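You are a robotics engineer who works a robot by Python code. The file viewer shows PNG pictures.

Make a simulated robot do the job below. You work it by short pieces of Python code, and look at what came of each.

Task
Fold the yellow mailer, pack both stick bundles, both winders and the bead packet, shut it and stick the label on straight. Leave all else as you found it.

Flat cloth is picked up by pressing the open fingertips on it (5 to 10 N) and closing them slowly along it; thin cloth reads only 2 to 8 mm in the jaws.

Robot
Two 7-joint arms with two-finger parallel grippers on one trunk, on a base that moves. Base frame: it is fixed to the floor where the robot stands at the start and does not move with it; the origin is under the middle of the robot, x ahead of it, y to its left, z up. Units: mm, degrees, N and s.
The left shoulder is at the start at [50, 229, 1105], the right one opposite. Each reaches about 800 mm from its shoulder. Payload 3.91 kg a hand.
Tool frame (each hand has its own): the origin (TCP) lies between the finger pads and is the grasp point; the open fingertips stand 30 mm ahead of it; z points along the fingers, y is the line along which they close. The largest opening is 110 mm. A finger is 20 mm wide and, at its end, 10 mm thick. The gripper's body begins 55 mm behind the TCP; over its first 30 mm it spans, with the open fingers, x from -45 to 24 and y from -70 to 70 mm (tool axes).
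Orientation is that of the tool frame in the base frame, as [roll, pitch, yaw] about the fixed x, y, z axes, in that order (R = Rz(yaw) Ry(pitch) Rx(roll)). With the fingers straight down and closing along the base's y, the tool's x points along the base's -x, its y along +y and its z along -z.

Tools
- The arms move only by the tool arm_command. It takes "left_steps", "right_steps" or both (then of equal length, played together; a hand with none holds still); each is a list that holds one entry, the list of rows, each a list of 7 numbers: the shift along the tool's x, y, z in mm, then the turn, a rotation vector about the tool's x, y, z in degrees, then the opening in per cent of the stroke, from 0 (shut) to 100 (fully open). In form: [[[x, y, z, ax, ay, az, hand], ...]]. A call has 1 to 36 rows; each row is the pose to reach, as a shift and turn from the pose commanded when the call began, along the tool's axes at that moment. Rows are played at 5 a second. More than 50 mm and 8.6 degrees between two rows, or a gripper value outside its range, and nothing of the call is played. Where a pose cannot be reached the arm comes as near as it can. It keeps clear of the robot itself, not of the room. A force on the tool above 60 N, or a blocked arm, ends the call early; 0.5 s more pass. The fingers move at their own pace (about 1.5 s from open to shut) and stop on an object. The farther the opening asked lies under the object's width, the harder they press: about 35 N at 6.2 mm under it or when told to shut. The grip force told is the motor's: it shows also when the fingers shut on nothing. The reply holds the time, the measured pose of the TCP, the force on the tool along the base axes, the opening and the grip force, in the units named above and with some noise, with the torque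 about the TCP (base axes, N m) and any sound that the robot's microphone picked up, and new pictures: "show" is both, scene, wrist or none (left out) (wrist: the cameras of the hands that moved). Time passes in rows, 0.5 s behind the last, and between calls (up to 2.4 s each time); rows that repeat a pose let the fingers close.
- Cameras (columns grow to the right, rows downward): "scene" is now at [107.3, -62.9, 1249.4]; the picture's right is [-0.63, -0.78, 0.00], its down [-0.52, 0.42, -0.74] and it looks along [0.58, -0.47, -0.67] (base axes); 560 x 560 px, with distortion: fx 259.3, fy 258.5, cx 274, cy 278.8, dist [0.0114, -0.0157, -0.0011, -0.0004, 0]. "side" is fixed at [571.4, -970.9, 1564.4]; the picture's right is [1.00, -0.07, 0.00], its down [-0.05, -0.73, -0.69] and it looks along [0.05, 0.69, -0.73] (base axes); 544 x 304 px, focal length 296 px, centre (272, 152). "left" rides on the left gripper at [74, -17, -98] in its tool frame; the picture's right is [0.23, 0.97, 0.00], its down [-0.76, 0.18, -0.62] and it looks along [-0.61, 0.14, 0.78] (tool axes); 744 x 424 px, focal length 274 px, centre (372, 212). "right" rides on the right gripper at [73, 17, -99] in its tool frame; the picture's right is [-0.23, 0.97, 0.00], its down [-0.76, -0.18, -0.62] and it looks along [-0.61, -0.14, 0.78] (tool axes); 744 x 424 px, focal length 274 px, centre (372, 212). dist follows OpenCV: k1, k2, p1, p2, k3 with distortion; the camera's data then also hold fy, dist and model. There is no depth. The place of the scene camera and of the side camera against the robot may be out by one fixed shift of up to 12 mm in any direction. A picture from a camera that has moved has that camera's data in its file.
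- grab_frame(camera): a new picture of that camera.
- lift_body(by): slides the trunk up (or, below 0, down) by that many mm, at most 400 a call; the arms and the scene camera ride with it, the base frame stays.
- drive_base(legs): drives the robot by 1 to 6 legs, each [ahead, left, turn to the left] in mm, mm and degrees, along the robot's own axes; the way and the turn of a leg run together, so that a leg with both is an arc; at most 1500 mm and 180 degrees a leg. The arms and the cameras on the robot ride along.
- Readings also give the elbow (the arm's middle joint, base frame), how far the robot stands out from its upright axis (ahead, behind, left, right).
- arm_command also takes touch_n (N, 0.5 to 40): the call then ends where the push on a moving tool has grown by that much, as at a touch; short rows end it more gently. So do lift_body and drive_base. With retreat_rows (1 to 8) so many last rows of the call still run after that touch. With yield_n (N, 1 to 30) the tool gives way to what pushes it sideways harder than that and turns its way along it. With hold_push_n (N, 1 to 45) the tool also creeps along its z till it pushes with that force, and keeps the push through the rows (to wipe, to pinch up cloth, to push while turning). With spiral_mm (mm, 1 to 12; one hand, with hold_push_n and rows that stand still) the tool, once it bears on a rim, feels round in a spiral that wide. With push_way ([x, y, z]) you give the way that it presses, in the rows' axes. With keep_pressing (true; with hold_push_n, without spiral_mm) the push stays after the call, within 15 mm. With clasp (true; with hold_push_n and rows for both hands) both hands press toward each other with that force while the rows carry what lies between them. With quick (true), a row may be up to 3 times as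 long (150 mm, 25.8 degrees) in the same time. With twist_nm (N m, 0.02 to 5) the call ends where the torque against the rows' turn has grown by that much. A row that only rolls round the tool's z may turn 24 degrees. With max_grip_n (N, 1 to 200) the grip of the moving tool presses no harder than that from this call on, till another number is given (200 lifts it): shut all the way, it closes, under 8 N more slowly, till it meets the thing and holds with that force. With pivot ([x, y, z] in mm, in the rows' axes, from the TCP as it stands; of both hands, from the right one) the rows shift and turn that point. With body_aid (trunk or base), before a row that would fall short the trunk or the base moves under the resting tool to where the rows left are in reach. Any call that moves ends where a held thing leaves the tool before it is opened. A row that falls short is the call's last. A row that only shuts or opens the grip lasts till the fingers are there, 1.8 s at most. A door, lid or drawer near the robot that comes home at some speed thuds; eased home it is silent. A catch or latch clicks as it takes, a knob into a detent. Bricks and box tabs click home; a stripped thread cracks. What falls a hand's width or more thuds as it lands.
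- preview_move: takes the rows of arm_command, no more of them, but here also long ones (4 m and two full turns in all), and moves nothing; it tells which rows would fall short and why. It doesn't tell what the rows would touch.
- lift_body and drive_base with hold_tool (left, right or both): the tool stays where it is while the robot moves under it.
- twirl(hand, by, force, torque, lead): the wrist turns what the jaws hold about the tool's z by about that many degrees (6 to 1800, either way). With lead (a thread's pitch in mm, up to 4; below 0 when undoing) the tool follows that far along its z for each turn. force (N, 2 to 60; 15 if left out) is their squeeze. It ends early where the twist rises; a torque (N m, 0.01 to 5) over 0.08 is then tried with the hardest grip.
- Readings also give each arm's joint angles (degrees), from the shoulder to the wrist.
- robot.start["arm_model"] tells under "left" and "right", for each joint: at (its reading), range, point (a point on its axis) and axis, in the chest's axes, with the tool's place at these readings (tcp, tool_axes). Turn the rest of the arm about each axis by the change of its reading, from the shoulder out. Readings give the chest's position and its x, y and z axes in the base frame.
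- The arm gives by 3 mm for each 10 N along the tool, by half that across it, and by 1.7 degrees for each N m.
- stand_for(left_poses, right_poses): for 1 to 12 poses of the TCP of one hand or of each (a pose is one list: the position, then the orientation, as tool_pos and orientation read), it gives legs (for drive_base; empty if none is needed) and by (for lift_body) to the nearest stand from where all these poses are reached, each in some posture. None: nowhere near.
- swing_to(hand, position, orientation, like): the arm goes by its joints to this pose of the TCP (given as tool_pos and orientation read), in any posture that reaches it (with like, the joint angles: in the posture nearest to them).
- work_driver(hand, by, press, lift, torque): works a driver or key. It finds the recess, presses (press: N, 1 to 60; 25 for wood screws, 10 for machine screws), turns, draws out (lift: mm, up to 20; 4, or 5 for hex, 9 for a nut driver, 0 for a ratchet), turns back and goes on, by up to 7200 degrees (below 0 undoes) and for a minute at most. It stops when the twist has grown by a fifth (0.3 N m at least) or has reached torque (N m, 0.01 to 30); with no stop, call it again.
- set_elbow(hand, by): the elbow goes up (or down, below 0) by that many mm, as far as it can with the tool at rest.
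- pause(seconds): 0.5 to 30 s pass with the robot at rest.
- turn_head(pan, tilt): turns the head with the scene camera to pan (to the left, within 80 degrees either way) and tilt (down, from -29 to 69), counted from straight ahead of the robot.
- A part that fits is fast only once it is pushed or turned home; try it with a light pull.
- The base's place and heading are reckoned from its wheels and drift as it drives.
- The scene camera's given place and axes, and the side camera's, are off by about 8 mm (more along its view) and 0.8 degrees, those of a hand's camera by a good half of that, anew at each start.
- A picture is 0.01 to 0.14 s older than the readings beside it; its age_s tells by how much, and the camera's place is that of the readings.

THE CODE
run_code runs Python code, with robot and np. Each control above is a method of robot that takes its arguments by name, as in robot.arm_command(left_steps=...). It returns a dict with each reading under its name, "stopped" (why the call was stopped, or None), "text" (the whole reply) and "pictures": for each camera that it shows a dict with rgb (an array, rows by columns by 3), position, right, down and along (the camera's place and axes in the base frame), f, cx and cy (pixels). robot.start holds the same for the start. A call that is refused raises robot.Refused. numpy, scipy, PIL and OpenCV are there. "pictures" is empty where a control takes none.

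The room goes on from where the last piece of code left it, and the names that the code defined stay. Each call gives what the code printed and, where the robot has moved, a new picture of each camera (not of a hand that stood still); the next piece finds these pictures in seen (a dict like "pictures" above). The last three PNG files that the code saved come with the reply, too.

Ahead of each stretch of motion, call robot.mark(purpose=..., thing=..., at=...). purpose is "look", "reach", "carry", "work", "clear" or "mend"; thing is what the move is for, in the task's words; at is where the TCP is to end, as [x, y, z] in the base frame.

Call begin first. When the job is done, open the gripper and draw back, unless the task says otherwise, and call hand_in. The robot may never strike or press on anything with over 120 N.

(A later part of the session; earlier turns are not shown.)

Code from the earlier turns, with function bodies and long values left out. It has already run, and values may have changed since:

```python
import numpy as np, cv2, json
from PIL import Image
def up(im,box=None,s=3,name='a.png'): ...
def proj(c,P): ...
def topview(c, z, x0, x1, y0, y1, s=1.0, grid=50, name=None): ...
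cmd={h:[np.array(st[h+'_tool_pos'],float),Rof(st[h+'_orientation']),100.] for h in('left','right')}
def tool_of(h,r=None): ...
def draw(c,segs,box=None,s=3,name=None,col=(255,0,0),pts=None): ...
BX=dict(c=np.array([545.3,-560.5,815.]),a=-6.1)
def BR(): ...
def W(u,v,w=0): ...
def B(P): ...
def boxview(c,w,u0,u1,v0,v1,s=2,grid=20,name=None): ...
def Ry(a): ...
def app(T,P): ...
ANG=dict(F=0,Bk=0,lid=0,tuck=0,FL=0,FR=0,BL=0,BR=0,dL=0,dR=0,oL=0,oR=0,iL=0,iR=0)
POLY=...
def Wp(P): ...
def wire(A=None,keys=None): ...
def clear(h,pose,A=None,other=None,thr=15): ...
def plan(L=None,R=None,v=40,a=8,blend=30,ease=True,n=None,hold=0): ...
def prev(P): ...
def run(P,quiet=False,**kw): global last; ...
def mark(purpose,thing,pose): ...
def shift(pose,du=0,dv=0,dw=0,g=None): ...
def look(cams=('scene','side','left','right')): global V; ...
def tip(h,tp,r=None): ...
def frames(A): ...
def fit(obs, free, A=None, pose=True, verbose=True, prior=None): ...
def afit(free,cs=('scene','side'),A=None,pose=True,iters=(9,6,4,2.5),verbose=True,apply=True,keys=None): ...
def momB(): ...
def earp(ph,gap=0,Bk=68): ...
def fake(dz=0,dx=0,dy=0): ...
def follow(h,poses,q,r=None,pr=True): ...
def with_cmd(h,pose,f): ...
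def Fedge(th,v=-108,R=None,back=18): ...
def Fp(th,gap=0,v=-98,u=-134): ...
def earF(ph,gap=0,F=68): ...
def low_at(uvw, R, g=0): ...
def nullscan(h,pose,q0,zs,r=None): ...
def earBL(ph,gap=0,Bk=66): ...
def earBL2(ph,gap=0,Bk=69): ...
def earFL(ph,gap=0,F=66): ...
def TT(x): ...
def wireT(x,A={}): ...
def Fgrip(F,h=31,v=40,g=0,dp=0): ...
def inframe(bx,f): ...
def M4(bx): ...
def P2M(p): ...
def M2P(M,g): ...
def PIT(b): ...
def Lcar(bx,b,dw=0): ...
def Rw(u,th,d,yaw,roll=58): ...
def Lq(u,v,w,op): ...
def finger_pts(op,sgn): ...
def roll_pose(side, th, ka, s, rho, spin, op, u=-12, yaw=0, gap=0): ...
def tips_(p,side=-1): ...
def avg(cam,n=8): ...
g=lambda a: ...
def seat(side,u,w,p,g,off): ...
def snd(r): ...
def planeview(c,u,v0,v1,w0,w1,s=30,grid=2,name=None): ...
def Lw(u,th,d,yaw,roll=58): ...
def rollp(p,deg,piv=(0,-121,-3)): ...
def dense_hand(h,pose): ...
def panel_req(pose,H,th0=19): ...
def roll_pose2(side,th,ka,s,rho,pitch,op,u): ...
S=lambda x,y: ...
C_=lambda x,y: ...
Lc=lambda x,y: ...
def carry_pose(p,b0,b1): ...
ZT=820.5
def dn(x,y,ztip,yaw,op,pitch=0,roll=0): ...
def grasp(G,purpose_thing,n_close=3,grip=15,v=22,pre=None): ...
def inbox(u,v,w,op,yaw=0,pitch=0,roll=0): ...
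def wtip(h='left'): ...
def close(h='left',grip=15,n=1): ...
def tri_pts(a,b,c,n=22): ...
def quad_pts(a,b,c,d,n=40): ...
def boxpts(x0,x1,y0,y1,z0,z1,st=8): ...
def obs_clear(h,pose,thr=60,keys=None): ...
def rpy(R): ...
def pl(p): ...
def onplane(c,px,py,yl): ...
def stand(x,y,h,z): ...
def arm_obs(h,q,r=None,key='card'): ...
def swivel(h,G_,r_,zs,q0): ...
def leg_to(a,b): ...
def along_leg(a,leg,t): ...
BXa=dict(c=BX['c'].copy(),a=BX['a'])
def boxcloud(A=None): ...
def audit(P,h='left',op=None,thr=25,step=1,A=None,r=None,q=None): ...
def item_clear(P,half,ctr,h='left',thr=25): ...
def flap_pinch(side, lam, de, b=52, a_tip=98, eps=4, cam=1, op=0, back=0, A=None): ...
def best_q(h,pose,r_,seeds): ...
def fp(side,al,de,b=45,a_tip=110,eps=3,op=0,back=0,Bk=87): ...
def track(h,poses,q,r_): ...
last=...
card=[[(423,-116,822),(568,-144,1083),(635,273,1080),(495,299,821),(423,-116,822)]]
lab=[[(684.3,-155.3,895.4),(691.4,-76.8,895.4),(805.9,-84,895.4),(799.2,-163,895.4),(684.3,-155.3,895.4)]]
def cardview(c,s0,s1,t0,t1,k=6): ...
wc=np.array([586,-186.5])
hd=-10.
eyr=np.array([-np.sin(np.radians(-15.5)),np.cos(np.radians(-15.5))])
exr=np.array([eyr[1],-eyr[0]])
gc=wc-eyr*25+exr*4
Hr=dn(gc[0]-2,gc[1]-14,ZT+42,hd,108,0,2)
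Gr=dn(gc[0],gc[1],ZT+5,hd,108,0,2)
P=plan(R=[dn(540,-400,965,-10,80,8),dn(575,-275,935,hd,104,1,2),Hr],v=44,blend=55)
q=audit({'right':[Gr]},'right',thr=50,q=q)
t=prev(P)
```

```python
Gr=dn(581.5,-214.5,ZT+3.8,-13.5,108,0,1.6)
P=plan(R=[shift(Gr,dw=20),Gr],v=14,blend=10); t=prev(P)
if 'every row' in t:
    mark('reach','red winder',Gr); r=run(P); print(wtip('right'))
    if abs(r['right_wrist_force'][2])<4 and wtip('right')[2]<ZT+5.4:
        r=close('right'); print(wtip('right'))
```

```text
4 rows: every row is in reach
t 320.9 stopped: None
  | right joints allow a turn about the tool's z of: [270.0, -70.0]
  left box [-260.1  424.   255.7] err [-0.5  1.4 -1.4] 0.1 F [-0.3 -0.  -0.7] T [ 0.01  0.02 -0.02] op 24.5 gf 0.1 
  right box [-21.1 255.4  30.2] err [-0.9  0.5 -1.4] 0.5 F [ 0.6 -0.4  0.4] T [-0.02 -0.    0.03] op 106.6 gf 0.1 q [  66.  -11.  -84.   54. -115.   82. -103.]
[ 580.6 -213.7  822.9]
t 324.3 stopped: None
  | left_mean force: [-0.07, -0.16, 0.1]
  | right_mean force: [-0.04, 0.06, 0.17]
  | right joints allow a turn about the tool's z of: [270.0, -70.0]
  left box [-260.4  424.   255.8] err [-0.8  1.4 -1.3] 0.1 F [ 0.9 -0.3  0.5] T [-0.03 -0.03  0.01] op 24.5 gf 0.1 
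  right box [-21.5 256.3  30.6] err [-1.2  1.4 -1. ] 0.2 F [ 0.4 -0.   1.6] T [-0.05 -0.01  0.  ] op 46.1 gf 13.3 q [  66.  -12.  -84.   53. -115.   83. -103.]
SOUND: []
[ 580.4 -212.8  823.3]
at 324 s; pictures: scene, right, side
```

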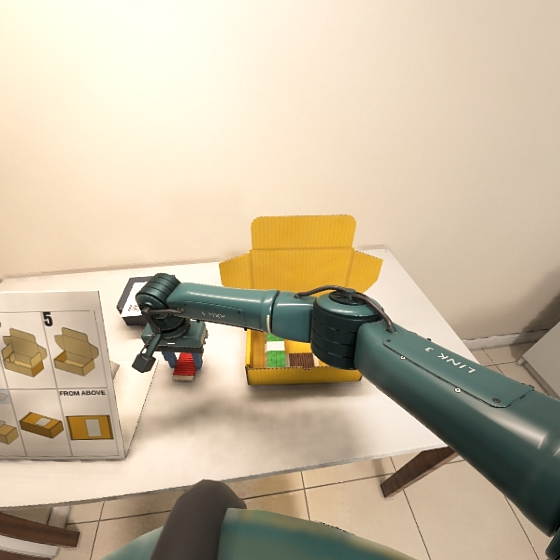

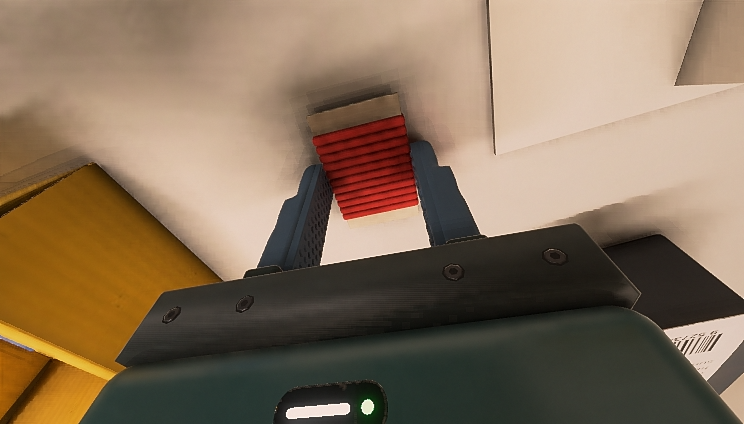

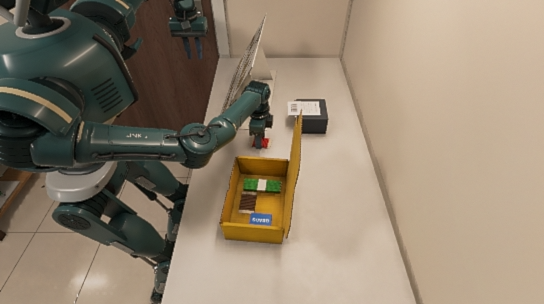

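```python
Th=inbox(13,-62,42,0,0,0,1.6)
Pw=plan(R=[dn(580,-235,880,-13,0,0,1.6),dn(572,-300,940,-12,0,0,1.6),inbox(5,-45,120,0,0,0,1.6),Th],v=44,blend=50)
q=audit(Pw,'right',op=47,step=2); item_clear(Pw,(37,23,5),(0,0,28),'right'); t=prev(Pw)
if 'every row' in t:
    mark('carry','red winder',inbox(13,-62,16,0)); r=run(Pw); snd(r); print(tip('right',(0,0,30)))
    look(('right','scene')); w_=tip('right',(0,0,30))[2]
    Image.fromarray(np.hstack([boxview(V['right'],w_+4,-60,80,-120,0,5,10),boxview(V['right'],13,-60,80,-120,0,5,10)])).save('a.png')
```

```text
0 [ 581 -220  840] [  67   -9  -84   57 -114   85 -102]  elb 1088.0 [368, 86] 145 ['wr/card 24'] []
2 [ 577 -260  903] [  72    0  -80   73 -110   92  -99]  elb 1110.0 [413, 128] 154 [] []
4 [ 570 -333  939] [  73   13  -77   88 -106   97  -99]  elb 1121.0 [484, 209] 140 [] []
6 [ 566 -416  941] [  72   27  -75   97 -104   97 -104]  elb 1122.0 [552, 289] 127 [] []
8 [ 562 -499  936] [  70   41  -73  103 -103   95 -114]  elb 1126.0 [586, 368] 117 [] []
10 [ 565 -531  877] [  65   44  -76  100 -107   88 -120]  elb 1107.0 [589, 393] 99 [] []
11 [ 566 -534  865] [  64   44  -76   99 -108   86 -120]  elb 1103.0 [589, 396] 96 [] []
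item clearance [91, 92, 67, 42, 36, 39, 52, 55, 50, 36, 29, 27]
12 rows: every row is in reach
t 327.1 stopped: None
  | right joints allow a turn about the tool's z of: [310.0, -50.0]
  left box [-260.3  423.9  255.8] err [-0.7  1.3 -1.3] 0.1 F [-0.6  0.1 -0.8] T [-0.01  0.01  0.03] op 24.5 gf 0.1 
  right box [ 12.3 -64.6  68.9] err [-0.7 -1.8 -3.1] 0.2 F [ 0.2  0.1 -0.3] T [-0.01 -0.03 -0.01] op 46.1 gf 12.5 q [  63.   44.  -76.   99. -109.   86. -121.]
SOUND: []
[ 12.4 -63.8  38.9]
at 327 s; pictures: scene, right, side, a.png
```

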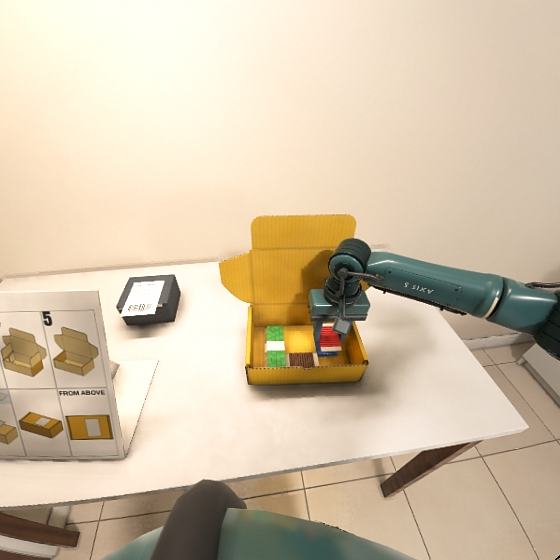

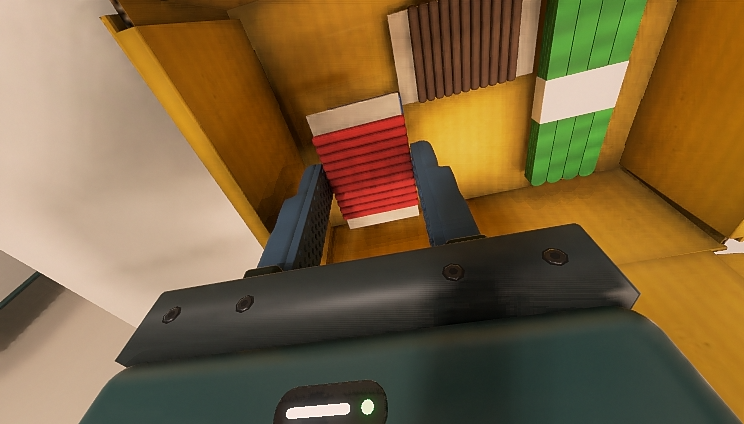

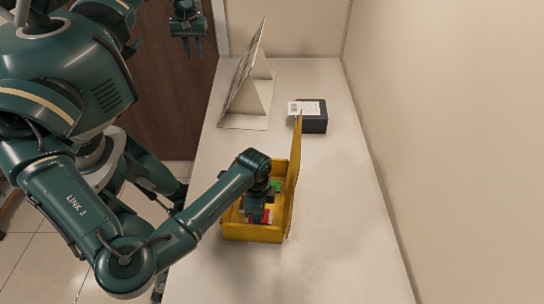

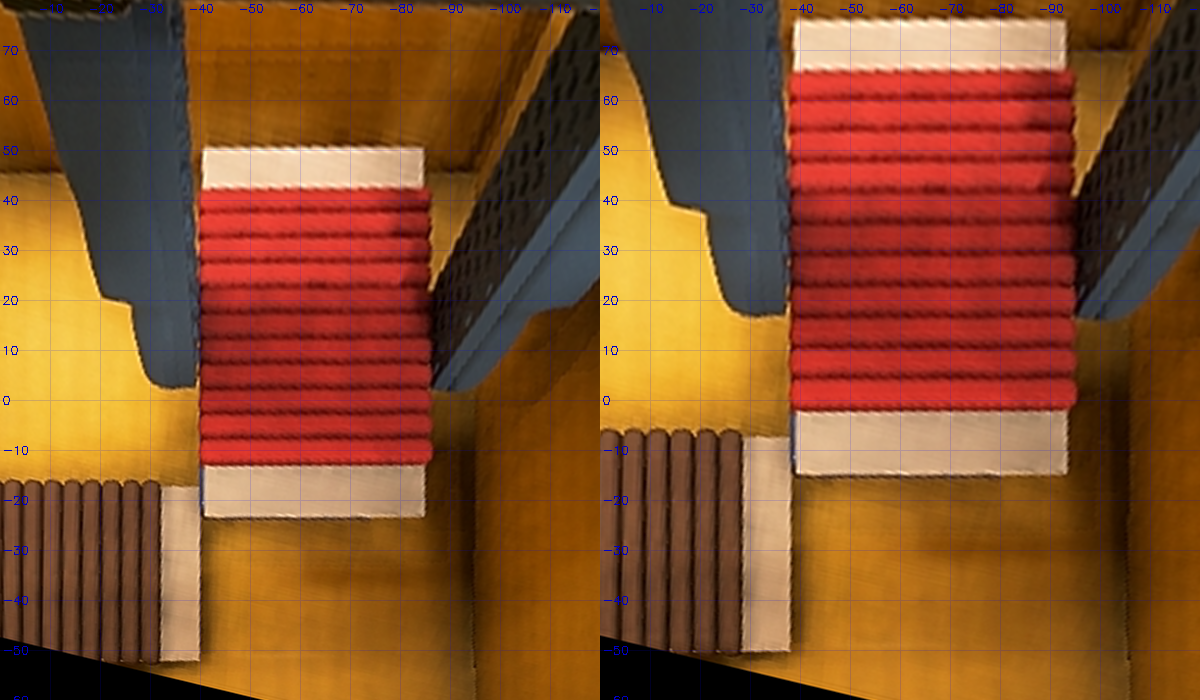

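```python
T=inbox(14,-59,18,0,0,0,1.6)
P=plan(R=[T],v=12); r=run(P); print(tip('right',(0,0,30)))
def fph(side,al,de,Bk,b=45,a_tip=110,eps=3,op=0,back=0,dp=0):
    p=fp(side,al,de,b,a_tip,eps,op,back,Bk)
    if dp:   # pitch the hand forward about its tip
        tp=p[0]+p[1]@[0,0,30]; R=BR()@Ry(-dp)@BR().T@p[1]; p=(tp-R@[0,0,30],R,p[2])
    return p
al0=180-ANG['Bk']-ANG['lid']
PG={s:fph(s,al0,0,ANG['Bk'],op=34,back=42,dp=5) for s in(1,-1)}
R0=tuple(cmd['right']); Ra=(R0[0],R0[1],54/1.1)
PR=[Ra]+with_cmd('right',Ra,lambda:plan(R=[inbox(10,-62,120,54,-4),inbox(15,-150,225,40,-50),inbox(70,-156,245,34,-85),PG[-1]],v=44,blend=45,n=17)['right'])
PL=plan(L=[dn(450,-250,1075,83,28),dn(620,-325,1078,82,34),PG[1]],v=44,blend=70,n=len(PR))['left']
P={'left':PL,'right':PR}; print(len(PL),len(PR))
audit(P,'left',step=2,thr=30); audit(P,'right',step=2,thr=18)
print([clear('left',a,None,b,0) for a,b in zip(PL,PR)])
t=prev(P)
```

```text
t 328.2 stopped: None
  | right joints allow a turn about the tool's z of: [320.0, -50.0]
  left box [-260.2  424.   255.7] err [-0.6  1.4 -1.4] 0.1 F [-0.2 -0.2 -0.2] T [ 0.    0.   -0.02] op 24.5 gf 0.1 
  right box [ 13.3 -58.4  46.2] err [-0.7  1.5 -1.8] 0.2 F [-0.   0.2  0.1] T [-0.02  0.03 -0.01] op 46.1 gf 13.1 q [  61.   43.  -77.   96. -111.   84. -121.]
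[ 13.3 -57.5  16.2]
18 18
0 [ 374  -25 1051] [ 89  88 -70 143 -74 101 -38] E2 elb 1208.0 [410, 281] 497 [] []
2 [ 392  -78 1057] [ 90  73 -71 142 -74 102 -24]  elb 1209.0 [355, 268] 460 [] []
4 [ 412 -137 1063] [ 92  57 -73 137 -75 102 -13]  elb 1215.0 [287, 254] 415 [] []
6 [ 432 -195 1069] [ 94  43 -75 129 -76 102  -7]  elb 1223.0 [239, 236] 370 [] []
8 [ 467 -247 1074] [ 95  32 -77 118 -79 102  -8]  elb 1229.0 [213, 212] 323 [] []
10 [ 519 -280 1076] [ 95  24 -79 103 -82 102 -15]  elb 1232.0 [199, 196] 276 [] []
12 [ 576 -305 1077] [ 96  17 -80  87 -85 101 -25]  elb 1235.0 [191, 185] 235 [] []
14 [ 634 -326 1070] [ 96   9 -82  67 -87 100 -37]  elb 1235.0 [183, 174] 200 [] []
16 [ 683 -334 1051] [ 94   0 -83  46 -89  98 -51]  elb 1228.0 [174, 162] 175 [] []
17 [ 691 -335 1048] [ 94  -2 -83  41 -89  98 -54]  elb 1227.0 [173, 162] 172 [] []
0 [ 567 -531  841] [  61   43  -77   97 -110   84 -121]  elb 1090.0 [588, 393] 92 [] []
2 [ 565 -532  886] [  65   44  -75  100 -107   90 -117]  elb 1107.0 [588, 392] 99 [] []
4 [ 562 -545  955] [  71   47  -70  104 -101   98 -109]  elb 1135.0 [589, 411] 119 [] []
6 [ 559 -571  988] [ 74  50 -67 105 -98 102 -98]  elb 1148.0 [589, 444] 138 [] []
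8 [ 556 -597 1019] [ 76  53 -65 104 -95 105 -87]  elb 1161.0 [589, 479] 165 [] []
10 [ 559 -618 1045] [ 78  55 -63 102 -93 108 -77]  elb 1172.0 [589, 508] 188 [] []
12 [ 576 -627 1056] [ 80  53 -63  97 -94 110 -67]  elb 1176.0 [589, 520] 191 [] []
14 [ 597 -632 1064] [ 82  50 -63  91 -95 110 -57]  elb 1180.0 [589, 529] 191 [] []
16 [ 634 -637 1053] [ 82  45 -64  78 -97 109 -53]  elb 1179.0 [589, 542] 177 [] []
17 [ 644 -638 1048] [ 82  44 -64  75 -98 108 -54]  elb 1178.0 [589, 545] 172 [] []
[[], [], [], [], [], [], [], [], [], [], [], [], [], [], [], [], [], []]
18 rows: every row is in reach
at 328 s; pictures: scene, right, side
```

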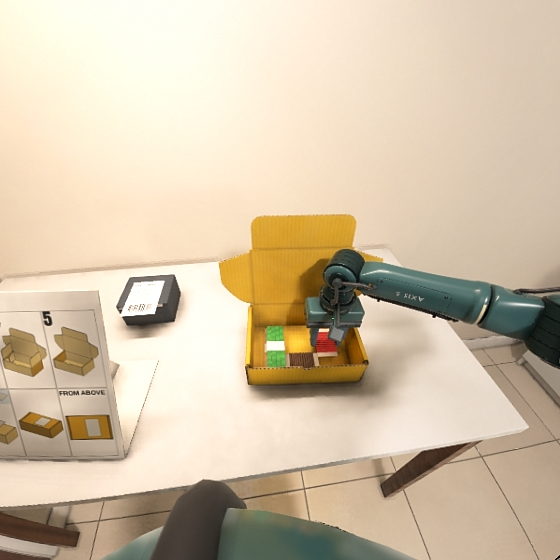

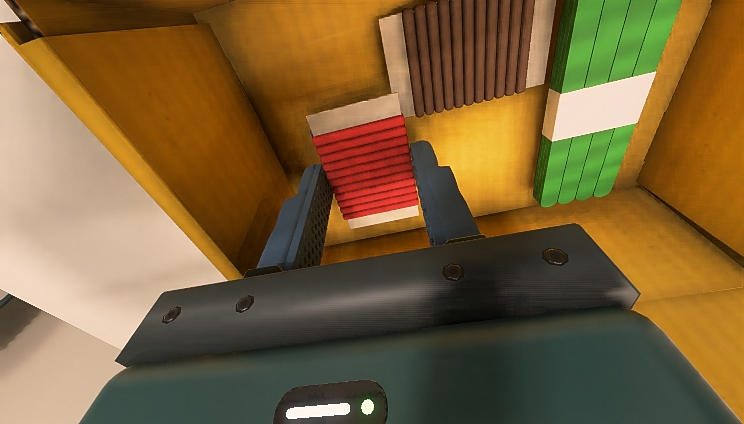

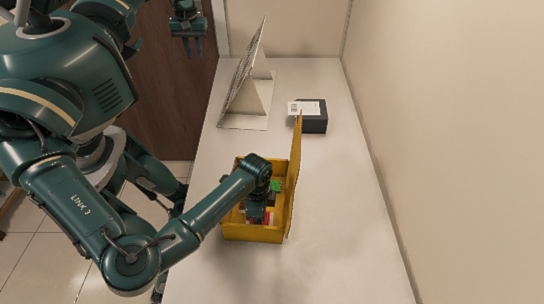

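```python
mark('reach','mailer lid side flaps',PG[-1]); r=run(P,max_grip_n=200); snd(r)
look()
draw(V['scene'],wire(),(160,150,460,420),3.6,'a.png'); draw(V['left'],wire(),None,1.6,'b.png'); draw(V['right'],wire(),None,1.6,'c.png')
```

```text
t 332.4 stopped: None
  | left joints allow a turn about the tool's z of: [110.0, -220.0]
  | right joints allow a turn about the tool's z of: [220.0, -110.0]
  left box [107.7 153.9 254.6] err [ 0.1 -1.2 -0.3] 0.3 F [ 0.4  0.4 -0.2] T [ 0.   -0.01  0.  ] op 34.4 gf 0.0 q [ 94.  -1. -84.  42. -88.  97. -54.]
  right box [ 106.8 -156.8  254. ] err [-0.9 -1.7 -0.9] 0.5 F [0.4 0.1 0.5] T [ 0.03 -0.03  0.07] op 34.1 gf 0.0 q [ 87.  45. -74.  74. -92. 103. -54.]
SOUND: []
at 332 s; pictures: scene, right, left, side, a.png, b.png, c.png
```

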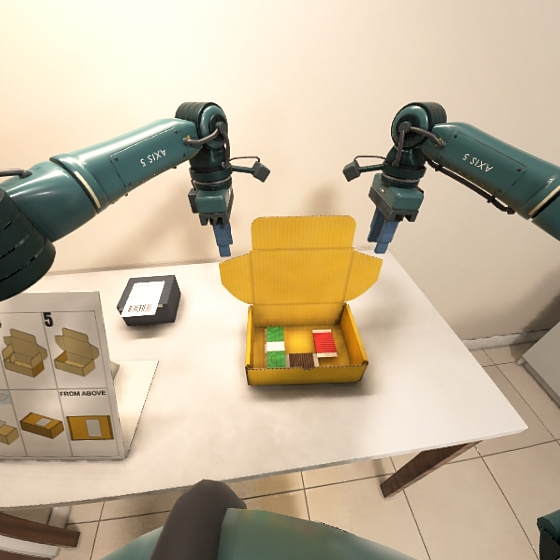

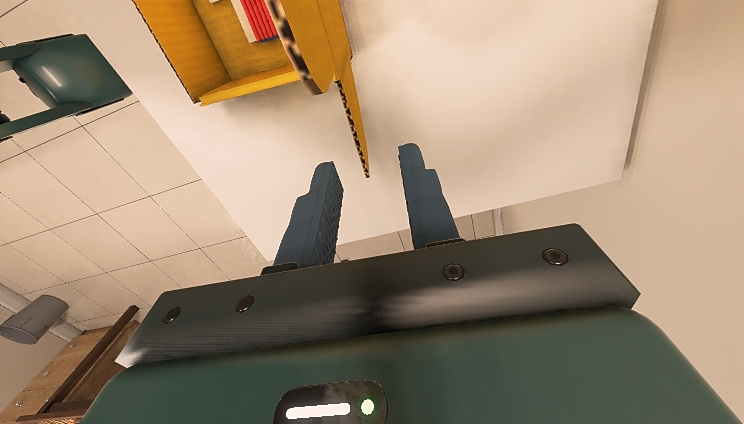

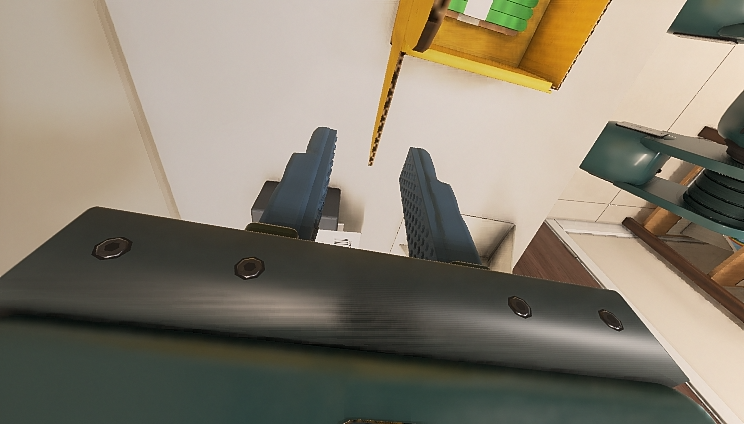

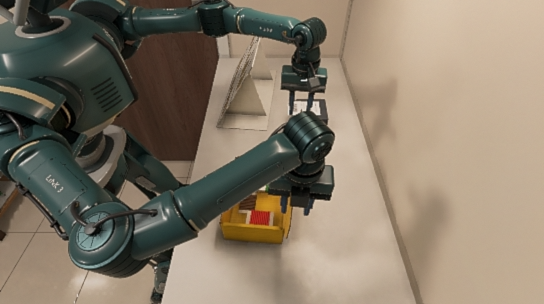

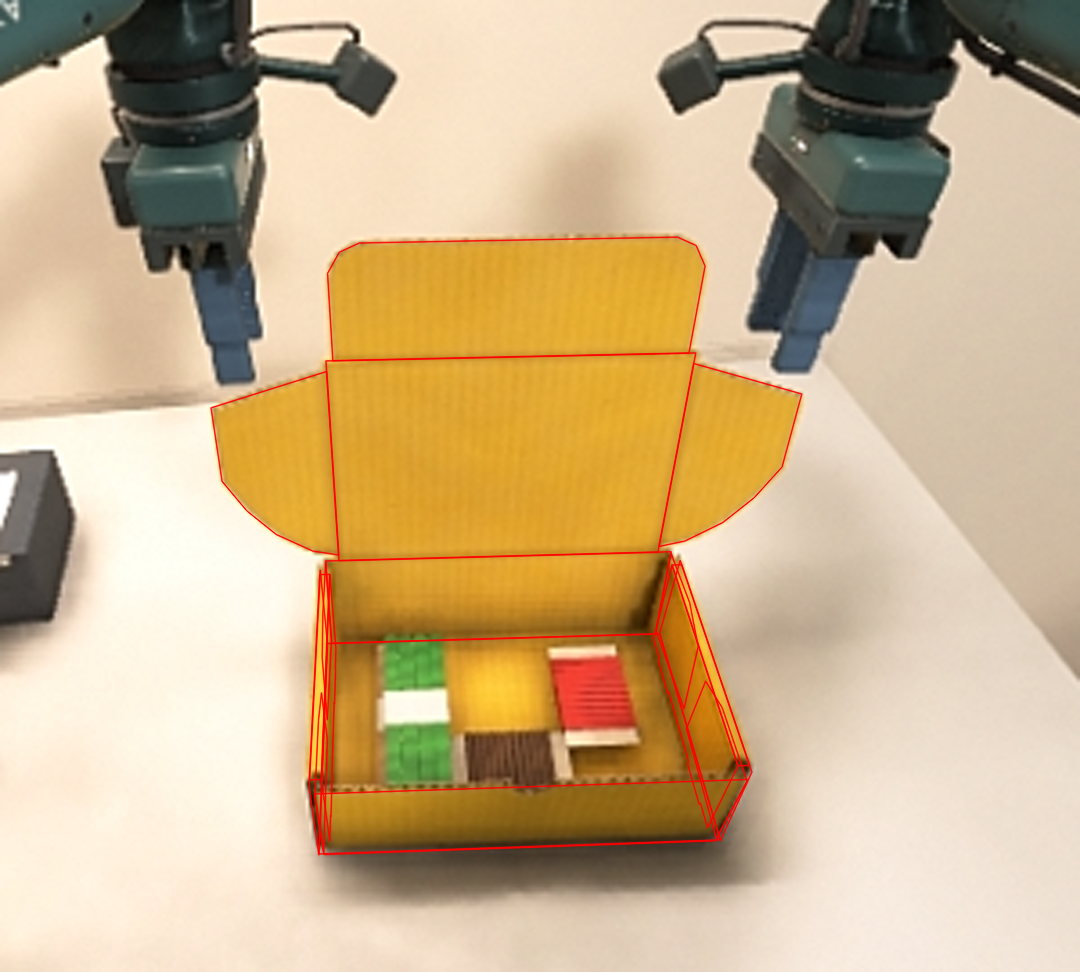

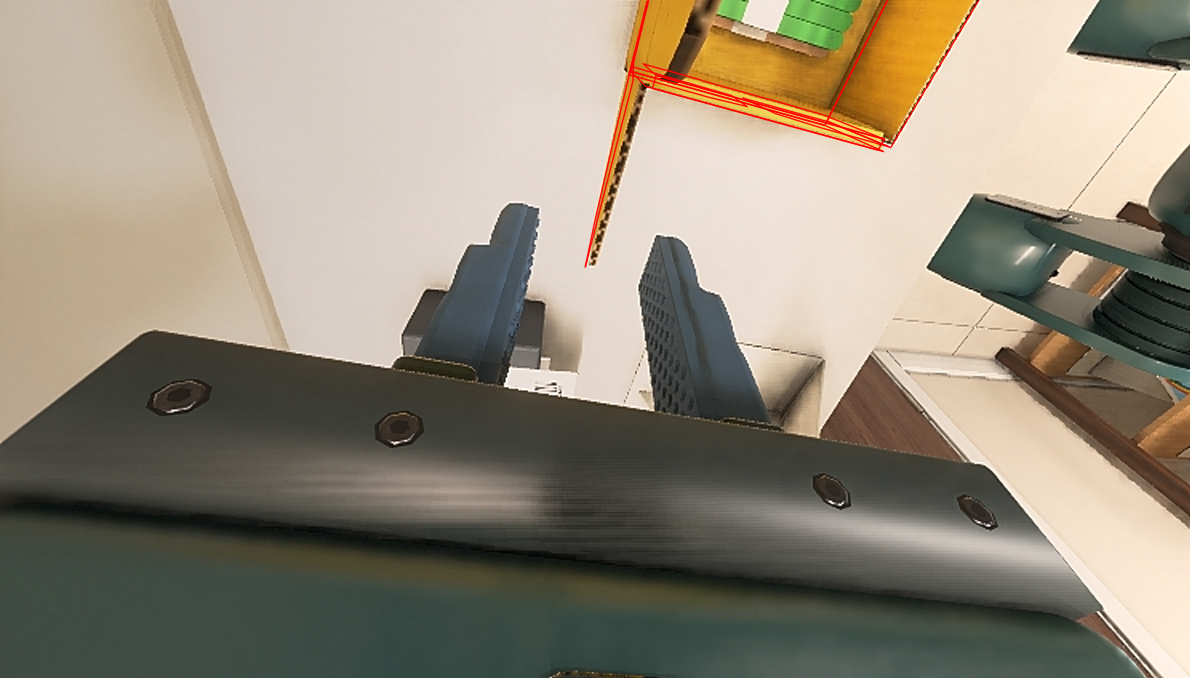

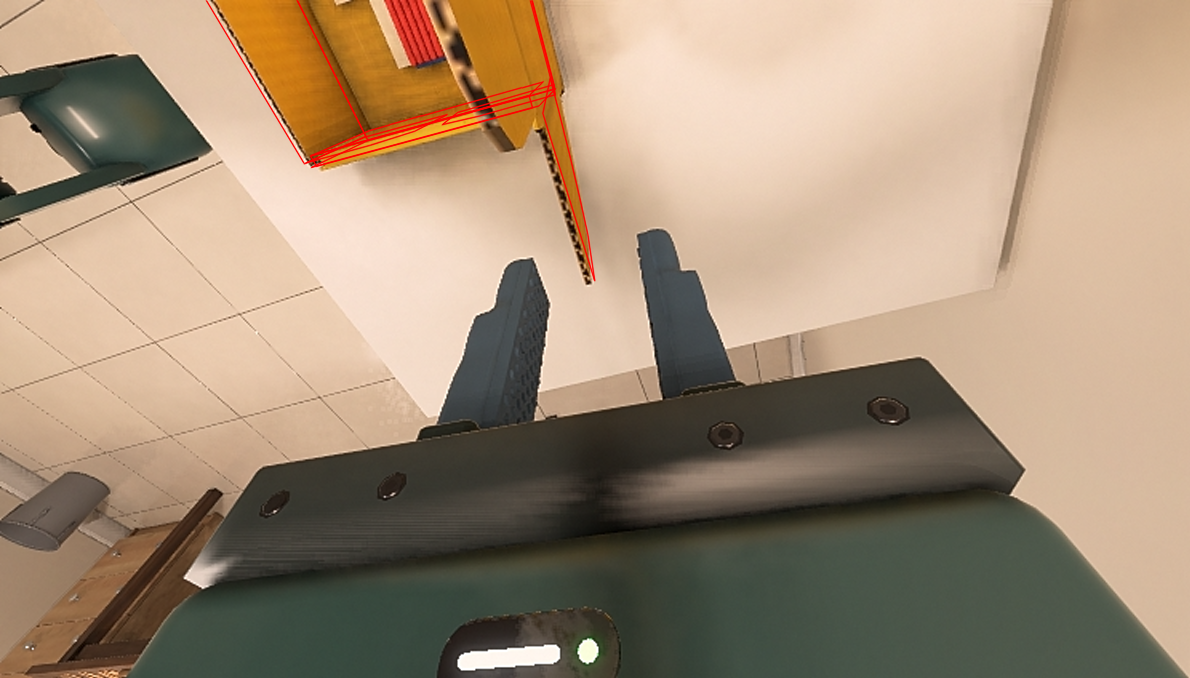

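```python
px=lambda x,y:((x+.5)/1.6-.5,(y+.5)/1.6-.5)
sc=lambda x,y:(160+(x+.5)/3.6-.5,150+(y+.5)/3.6-.5)
obs=[(V['left'],'dL',(271.3,175),px(596,265)),(V['left'],'dL',(293.9,106.2),px(648,90)),(V['right'],'dR',(271.3,-175),px(585,284)),(V['right'],'dR',(293.9,-106.2),px(538,129)),
 (V['left'],'F',(-152.4,115),px(886,143)),(V['right'],'F',(-152.4,-115),px(311,162)),
 (V['scene'],'dL',(271.3,175),sc(211,407)),(V['scene'],'dR',(271.3,-175),sc(802,394)),(V['scene'],'base',(-79,120.8),sc(319,851)),(V['scene'],'base',(-79,-120.8),sc(722,837))]
bx,an=fit(obs,['Bk','F','lid'])
bx,an=fit(obs,['Bk','F']); BX.update(bx); ANG.update(an); print(BX,ANG['Bk'],ANG['F'])
al0=180-ANG['Bk']-ANG['lid']
def sh(p,du,dv): return shift(p,du,dv,0)
def fold_seq(side,al_end,slide=(25,12),de=96):
    st=[(al0,0,ANG['Bk'],2),(94,24,85,1),(93,48,86,0),(92,72,87,0),(91,de,88,0)]
    out=[fph(side,a,d,bk,dp=dp) for a,d,bk,dp in st]
    als=np.linspace(91,al_end,6)[1:]
    return out+[sh(fph(side,a,de,89),slide[0]*(91-a)/45,slide[1]*(91-a)/45) for a in als]
for al_end in(46,42,38):
    Q={'left':fold_seq(1,al_end),'right':fold_seq(-1,al_end)}
    print(al_end); prev(Q)
    for h in Q:
        qs,es=track(h,Q[h],np.array(last[h+'_joint angles'],float),None); print('  ',h,qs[0].round(),qs[4].round(),qs[-1].round(),np.round(es))
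```

```text
shift [ 4.5 -1.2] turn 0.11 {'Bk': np.float64(89.8), 'F': np.float64(87.0), 'lid': np.float64(-7.6)} res [1.3 5.9 0.8 5.6 0.1 1.1 1.2 1.  0.8 1. ]
shift [ 4.  -1.1] turn 0.11 {'Bk': np.float64(84.2), 'F': np.float64(87.4)} res [1.3 5.5 2.  5.5 0.1 1.  0.8 0.8 0.9 1.1]
{'c': array([ 566.06, -472.02,  822.7 ]), 'a': np.float64(-8.707649303433758)} 84.17726182582749 87.36364883111125
46
10 rows: every row is in reach
   left [ 90.   0. -85.  46. -89.  94. -51.] [ 91.   3. -86.  69. -93.  93.  65.] [  84.   14. -106.  114. -150.   86.  109.] [0. 0. 0. 0. 0. 0. 0. 0. 0. 0.]
   right [ 83.  47. -75.  77. -93.  99. -53.] [ 81.  49. -74.  99. -96.  99.  61.] [  61.   62.  -86.  138. -162.   83.   95.] [0. 0. 0. 0. 0. 0. 0. 0. 0. 0.]
42
10 rows: every row is in reach
   left [ 90.   0. -85.  46. -89.  94. -51.] [ 91.   3. -86.  69. -93.  93.  65.] [  82.   13. -108.  115. -156.   87.  112.] [0. 0. 0. 0. 0. 0. 0. 0. 0. 0.]
   right [ 83.  47. -75.  77. -93.  99. -53.] [ 81.  49. -74.  99. -96.  99.  61.] [ 111.   43. -146.  137. -163.   75.  133.] [0. 0. 0. 0. 0. 0. 0. 0. 0. 4.]
38
10 rows: right hand would fall short: row 10 (row 10: joint 5 at its end (1 is at the shoulder); short by 14.0 mm and 6.0 degrees; another posture of the arm reaches the last pose; with body_aid the robot looks for a place from which the rows are in reach)
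   left [ 90.   0. -85.  46. -89.  94. -51.] [ 91.   3. -86.  69. -93.  93.  65.] [  81.   13. -111.  115. -162.   88.  115.] [0. 0. 0. 0. 0. 0. 0. 0. 0. 0.]
   right [ 83.  47. -75.  77. -93.  99. -53.] [ 81.  49. -74.  99. -96.  99.  61.] [ 108.   38. -146.  136. -163.   80.  137.] [ 0.  0.  0.  0.  0.  0.  0.  0.  0. 14.]
at 332 s; pictures: scene, side
```

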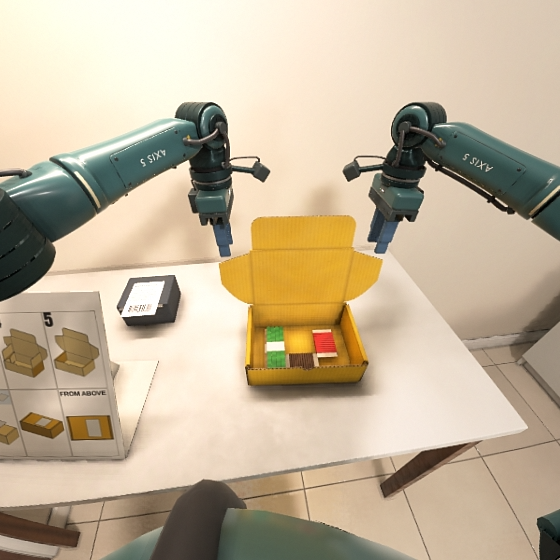

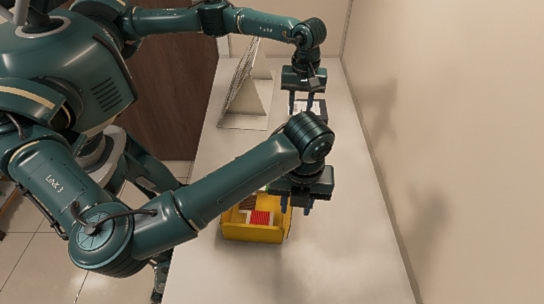

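```python
def panelview(c,key,u0,u1,v0,v1,s=4,A=None,grid=10):
    T=frames({**ANG,**(A or {})})[key]; us=np.arange(u1,u0,-1/s); vs=np.arange(v1,v0,-1/s); U,Vv=np.meshgrid(us,vs,indexing='ij')
    q=proj(c,Wp(app(T,np.c_[U.ravel(),Vv.ravel(),np.zeros(U.size)]))).astype(np.float32)
    im=np.ascontiguousarray(cv2.remap(c['rgb'],q[:,0].reshape(U.shape),q[:,1].reshape(U.shape),cv2.INTER_CUBIC))
    return im
V['scene']['rgb']=np.clip(avg('scene',10),0,255).astype(np.uint8)
im=panelview(V['scene'],'lid',140,380,-185,185,3.6); im2=np.clip((im.astype(float)-[150,100,0])*2.6+40,0,255).astype(np.uint8)
for k in('lid','dL','dR','tuck'):
    cv2.polylines(im2,[np.round(np.array([((185-b)*3.6,(380-a)*3.6) for a,b in POLY[k]])*16).astype(np.int32)],True,(0,0,255),1,cv2.LINE_AA,4)
Image.fromarray(im2).save('a.png')
for o in obs[:4]:
    T=frames(ANG)[o[1]]; print(o[1],o[2],(proj(o[0],Wp(app(T,(*o[2],0))))[0]-o[3]).round(1))
```

```text
dL (271.3, 175) [-1.3  1.3]
dL (293.9, 106.2) [ 0.4 -5.5]
dR (271.3, -175) [2.  0.2]
dR (293.9, -106.2) [-4.5 -5.5]
at 332 s; pictures: a.png
```

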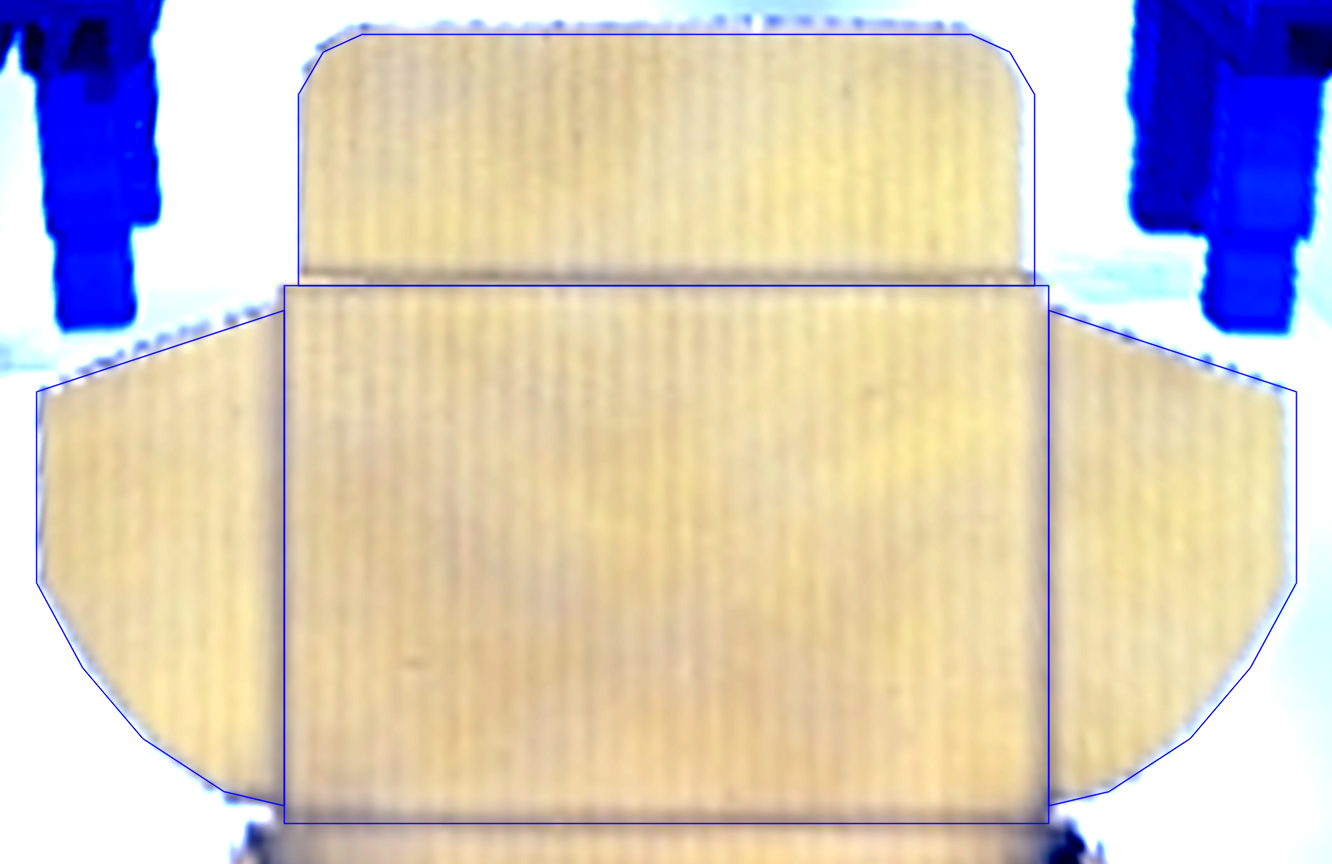

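```python
OF={1:np.array([-0.5,1.2,0.3]),-1:np.array([0.4,1.7,0.9])}
G={s:shift(fph(s,al0,0,ANG['Bk'],op=30,dp=2),*OF[s]) for s in(1,-1)}
P=plan(L=[G[1]],R=[G[-1]],v=18); t=prev(P)
if 'every row' in t:
    mark('reach','mailer lid side flaps',G[-1]); r=run(P)
    if max(np.abs(r['left_wrist_force']).max(),np.abs(r['right_wrist_force']).max())<2.5:
        r=run({h:[(cmd[h][0],cmd[h][1],0)] for h in('left','right')}); snd(r)
    look()
    draw(V['scene'],wire(),(160,150,460,420),3.6,'a.png')
```

```text
4 rows: every row is in reach
t 333.7 stopped: None
  | left joints allow a turn about the tool's z of: [120.0, -220.0]
  | right joints allow a turn about the tool's z of: [220.0, -120.0]
  left box [ 94.7 156.3 215.2] err [-1.   2.2  0.9] 0.4 F [-0.3  0.1  0. ] T [-0.01  0.01 -0.04] op 30.4 gf 0.0 q [ 90.   1. -85.  47. -89.  94. -51.]
  right box [  96.2 -148.9  214.6] err [-0.4  2.2 -0.3] 0.3 F [-0.2 -0.8 -0.1] T [-0.01  0.03  0.01] op 30.3 gf 0.1 q [ 83.  46. -75.  78. -93.  99. -52.]
t 334.6 stopped: None
  | left_mean force: [-0.27, 0.22, 0.33]
  | right_mean force: [-0.36, 0.19, 0.01]
  | left joints allow a turn about the tool's z of: [120.0, -220.0]
  | right joints allow a turn about the tool's z of: [220.0, -120.0]
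  left box [ 94.7 156.6 215.3] err [-1.   2.5  1. ] 0.3 F [-0.6 -0.2 -0.1] T [0.05 0.06 0.  ] op 1.7 gf 35.5 q [ 90.   0. -85.  46. -89.  94. -51.]
  right box [  96.  -149.   214.7] err [-0.6  2.2 -0.2] 0.4 F [-0.4  0.5  0.4] T [-0.02  0.09  0.04] op 2.0 gf 35.0 q [ 83.  46. -75.  77. -92. 100. -52.]
SOUND: []
at 335 s; pictures: scene, right, left, side, a.png
```

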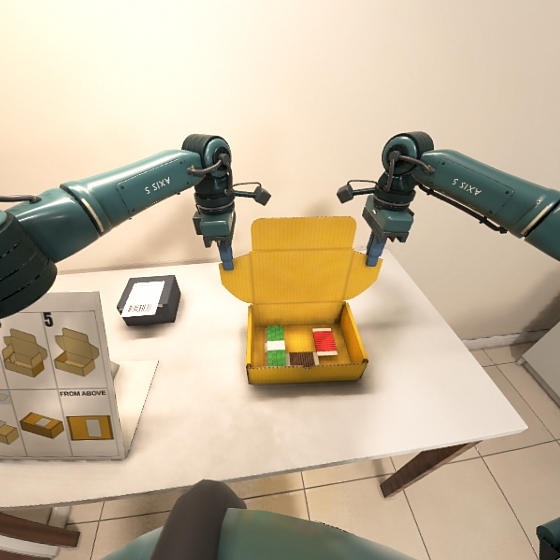

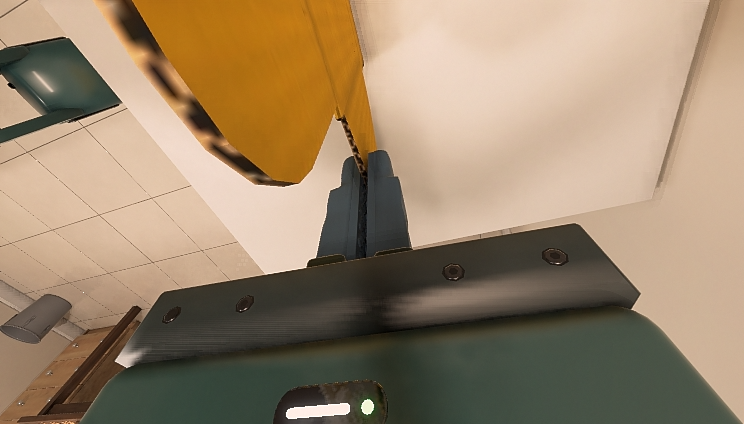

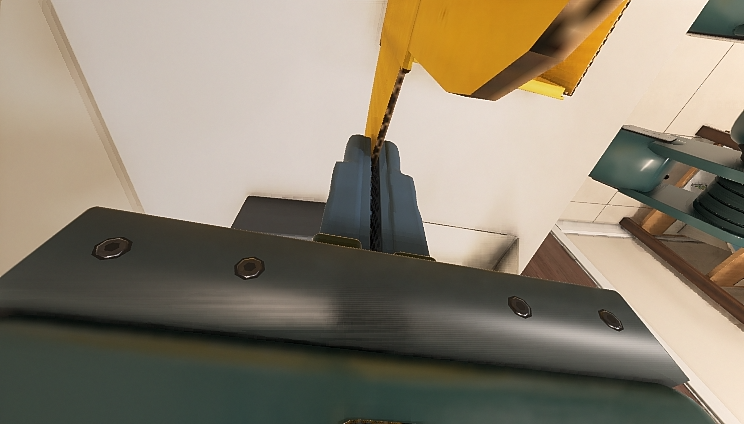

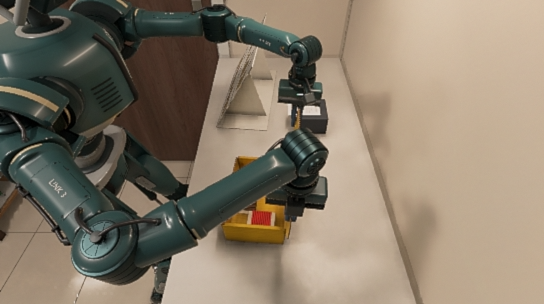

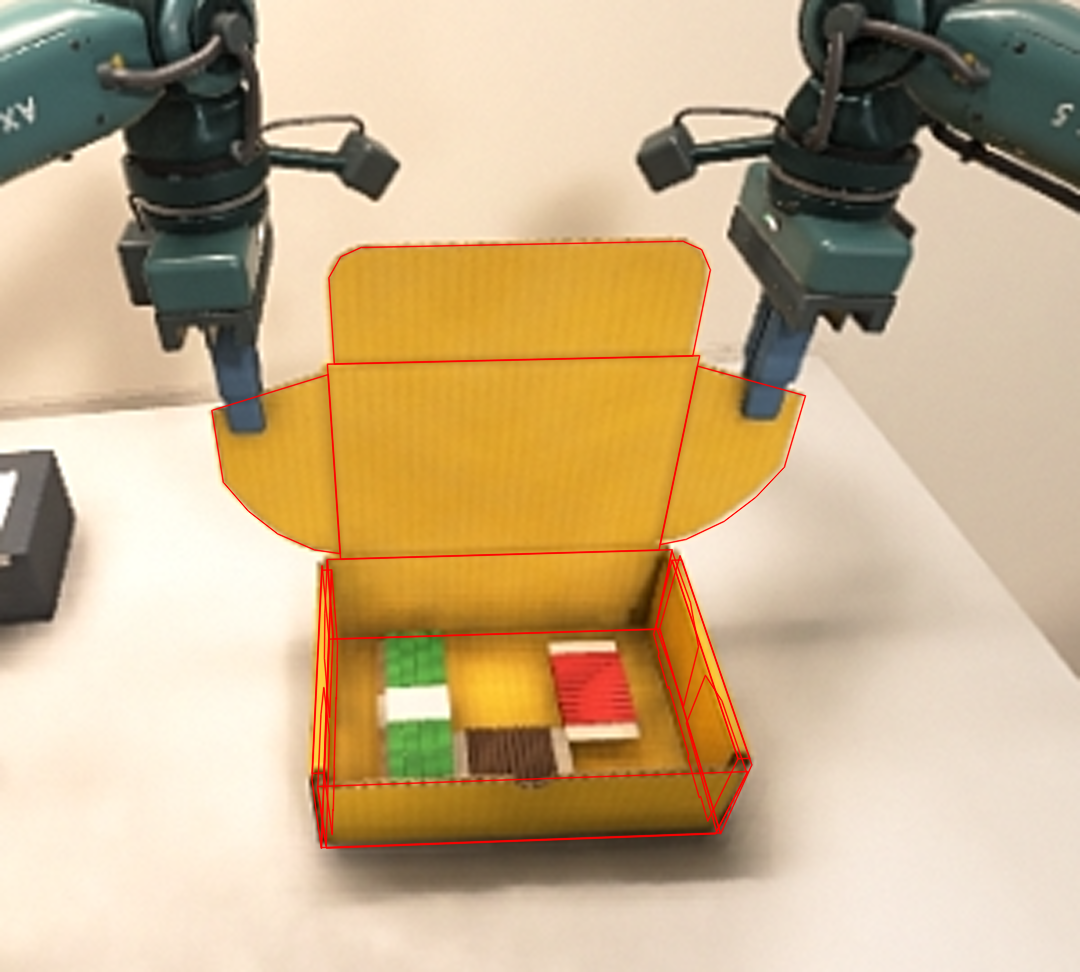

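```python
BX['c']=W(0,1.2,0)
def Tw(key,A):
    T=np.eye(4); T[:3,:3]=BR(); T[:3,3]=BX['c']; return T@frames({**ANG,**A})[key]
def AA(al,de,Bk): return {'Bk':Bk,'lid':180-Bk-al,'dL':de,'dR':de}
def TT(p,R): T=np.eye(4); T[:3,:3]=R; T[:3,3]=p; return T
ERR={h:tool_of(h)[0]-cmd[h][0] for h in('left','right')}
A0=AA(94,0,84.5)
REL={h:np.linalg.inv(Tw(k,A0))@TT(tool_of(h)[0],cmd[h][1]) for h,k in(('left','dL'),('right','dR'))}
for h in REL: print(h,(REL[h]@[0,0,30,1]).round(1),REL[h][:3,2].round(3))
def held(h,al,de,Bk,du=0,dv=0,g_=0,back=0):
    T=Tw('dL' if h=='left' else 'dR',AA(al,de,Bk))@REL[h]
    return shift((T[:3,3]-ERR[h]-T[:3,2]*back,T[:3,:3],g_),du,dv,0)
ts=np.r_[np.linspace(0,1,15)[1:]]; es=0.5*ts+0.5*(3*ts**2-2*ts**3)
P={h:[held(h,94-5*e,97*e,84.5+3*e) for e in es] for h in('left','right')}
t=prev(P)
if 'every row' in t:
    mark('work','mailer lid side flaps',P['right'][-1]); r=run(P); snd(r)
    look(); A1=AA(89,97,87.5)
    draw(V['scene'],wire(A1),(160,150,460,420),3.6,'a.png'); draw(V['side'],wire(A1),(200,100,340,260),6,'b.png')
```

```text
left [262.6 153.8  -1.8   1. ] [-1.   -0.05 -0.02]
right [ 262.1 -148.6   -3.1    1. ] [-1.    0.05 -0.02]
14 rows: every row is in reach
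t 337.9 stopped: None
  | left joints allow a turn about the tool's z of: [240.0, -100.0]
  | right joints allow a turn about the tool's z of: [110.0, -230.0]
  left box [ 27.  100.4 213.5] err [-2.5  1.4 -0.7] 0.7 F [ 0.3 -3.5  1.2] T [-0.19  0.19 -0.27] op 1.8 gf 35.0 q [ 91.   4. -87.  72. -94.  92.  68.]
  right box [  33.8 -102.2  215.1] err [-0.3  3.4  0.2] 0.7 F [0.5 2.  1.8] T [ 0.26 -0.28  0.17] op 2.0 gf 34.9 q [ 81.  50. -74. 101. -98.  99.  63.]
SOUND: []
at 338 s; pictures: scene, right, left, side, a.png, b.png
```

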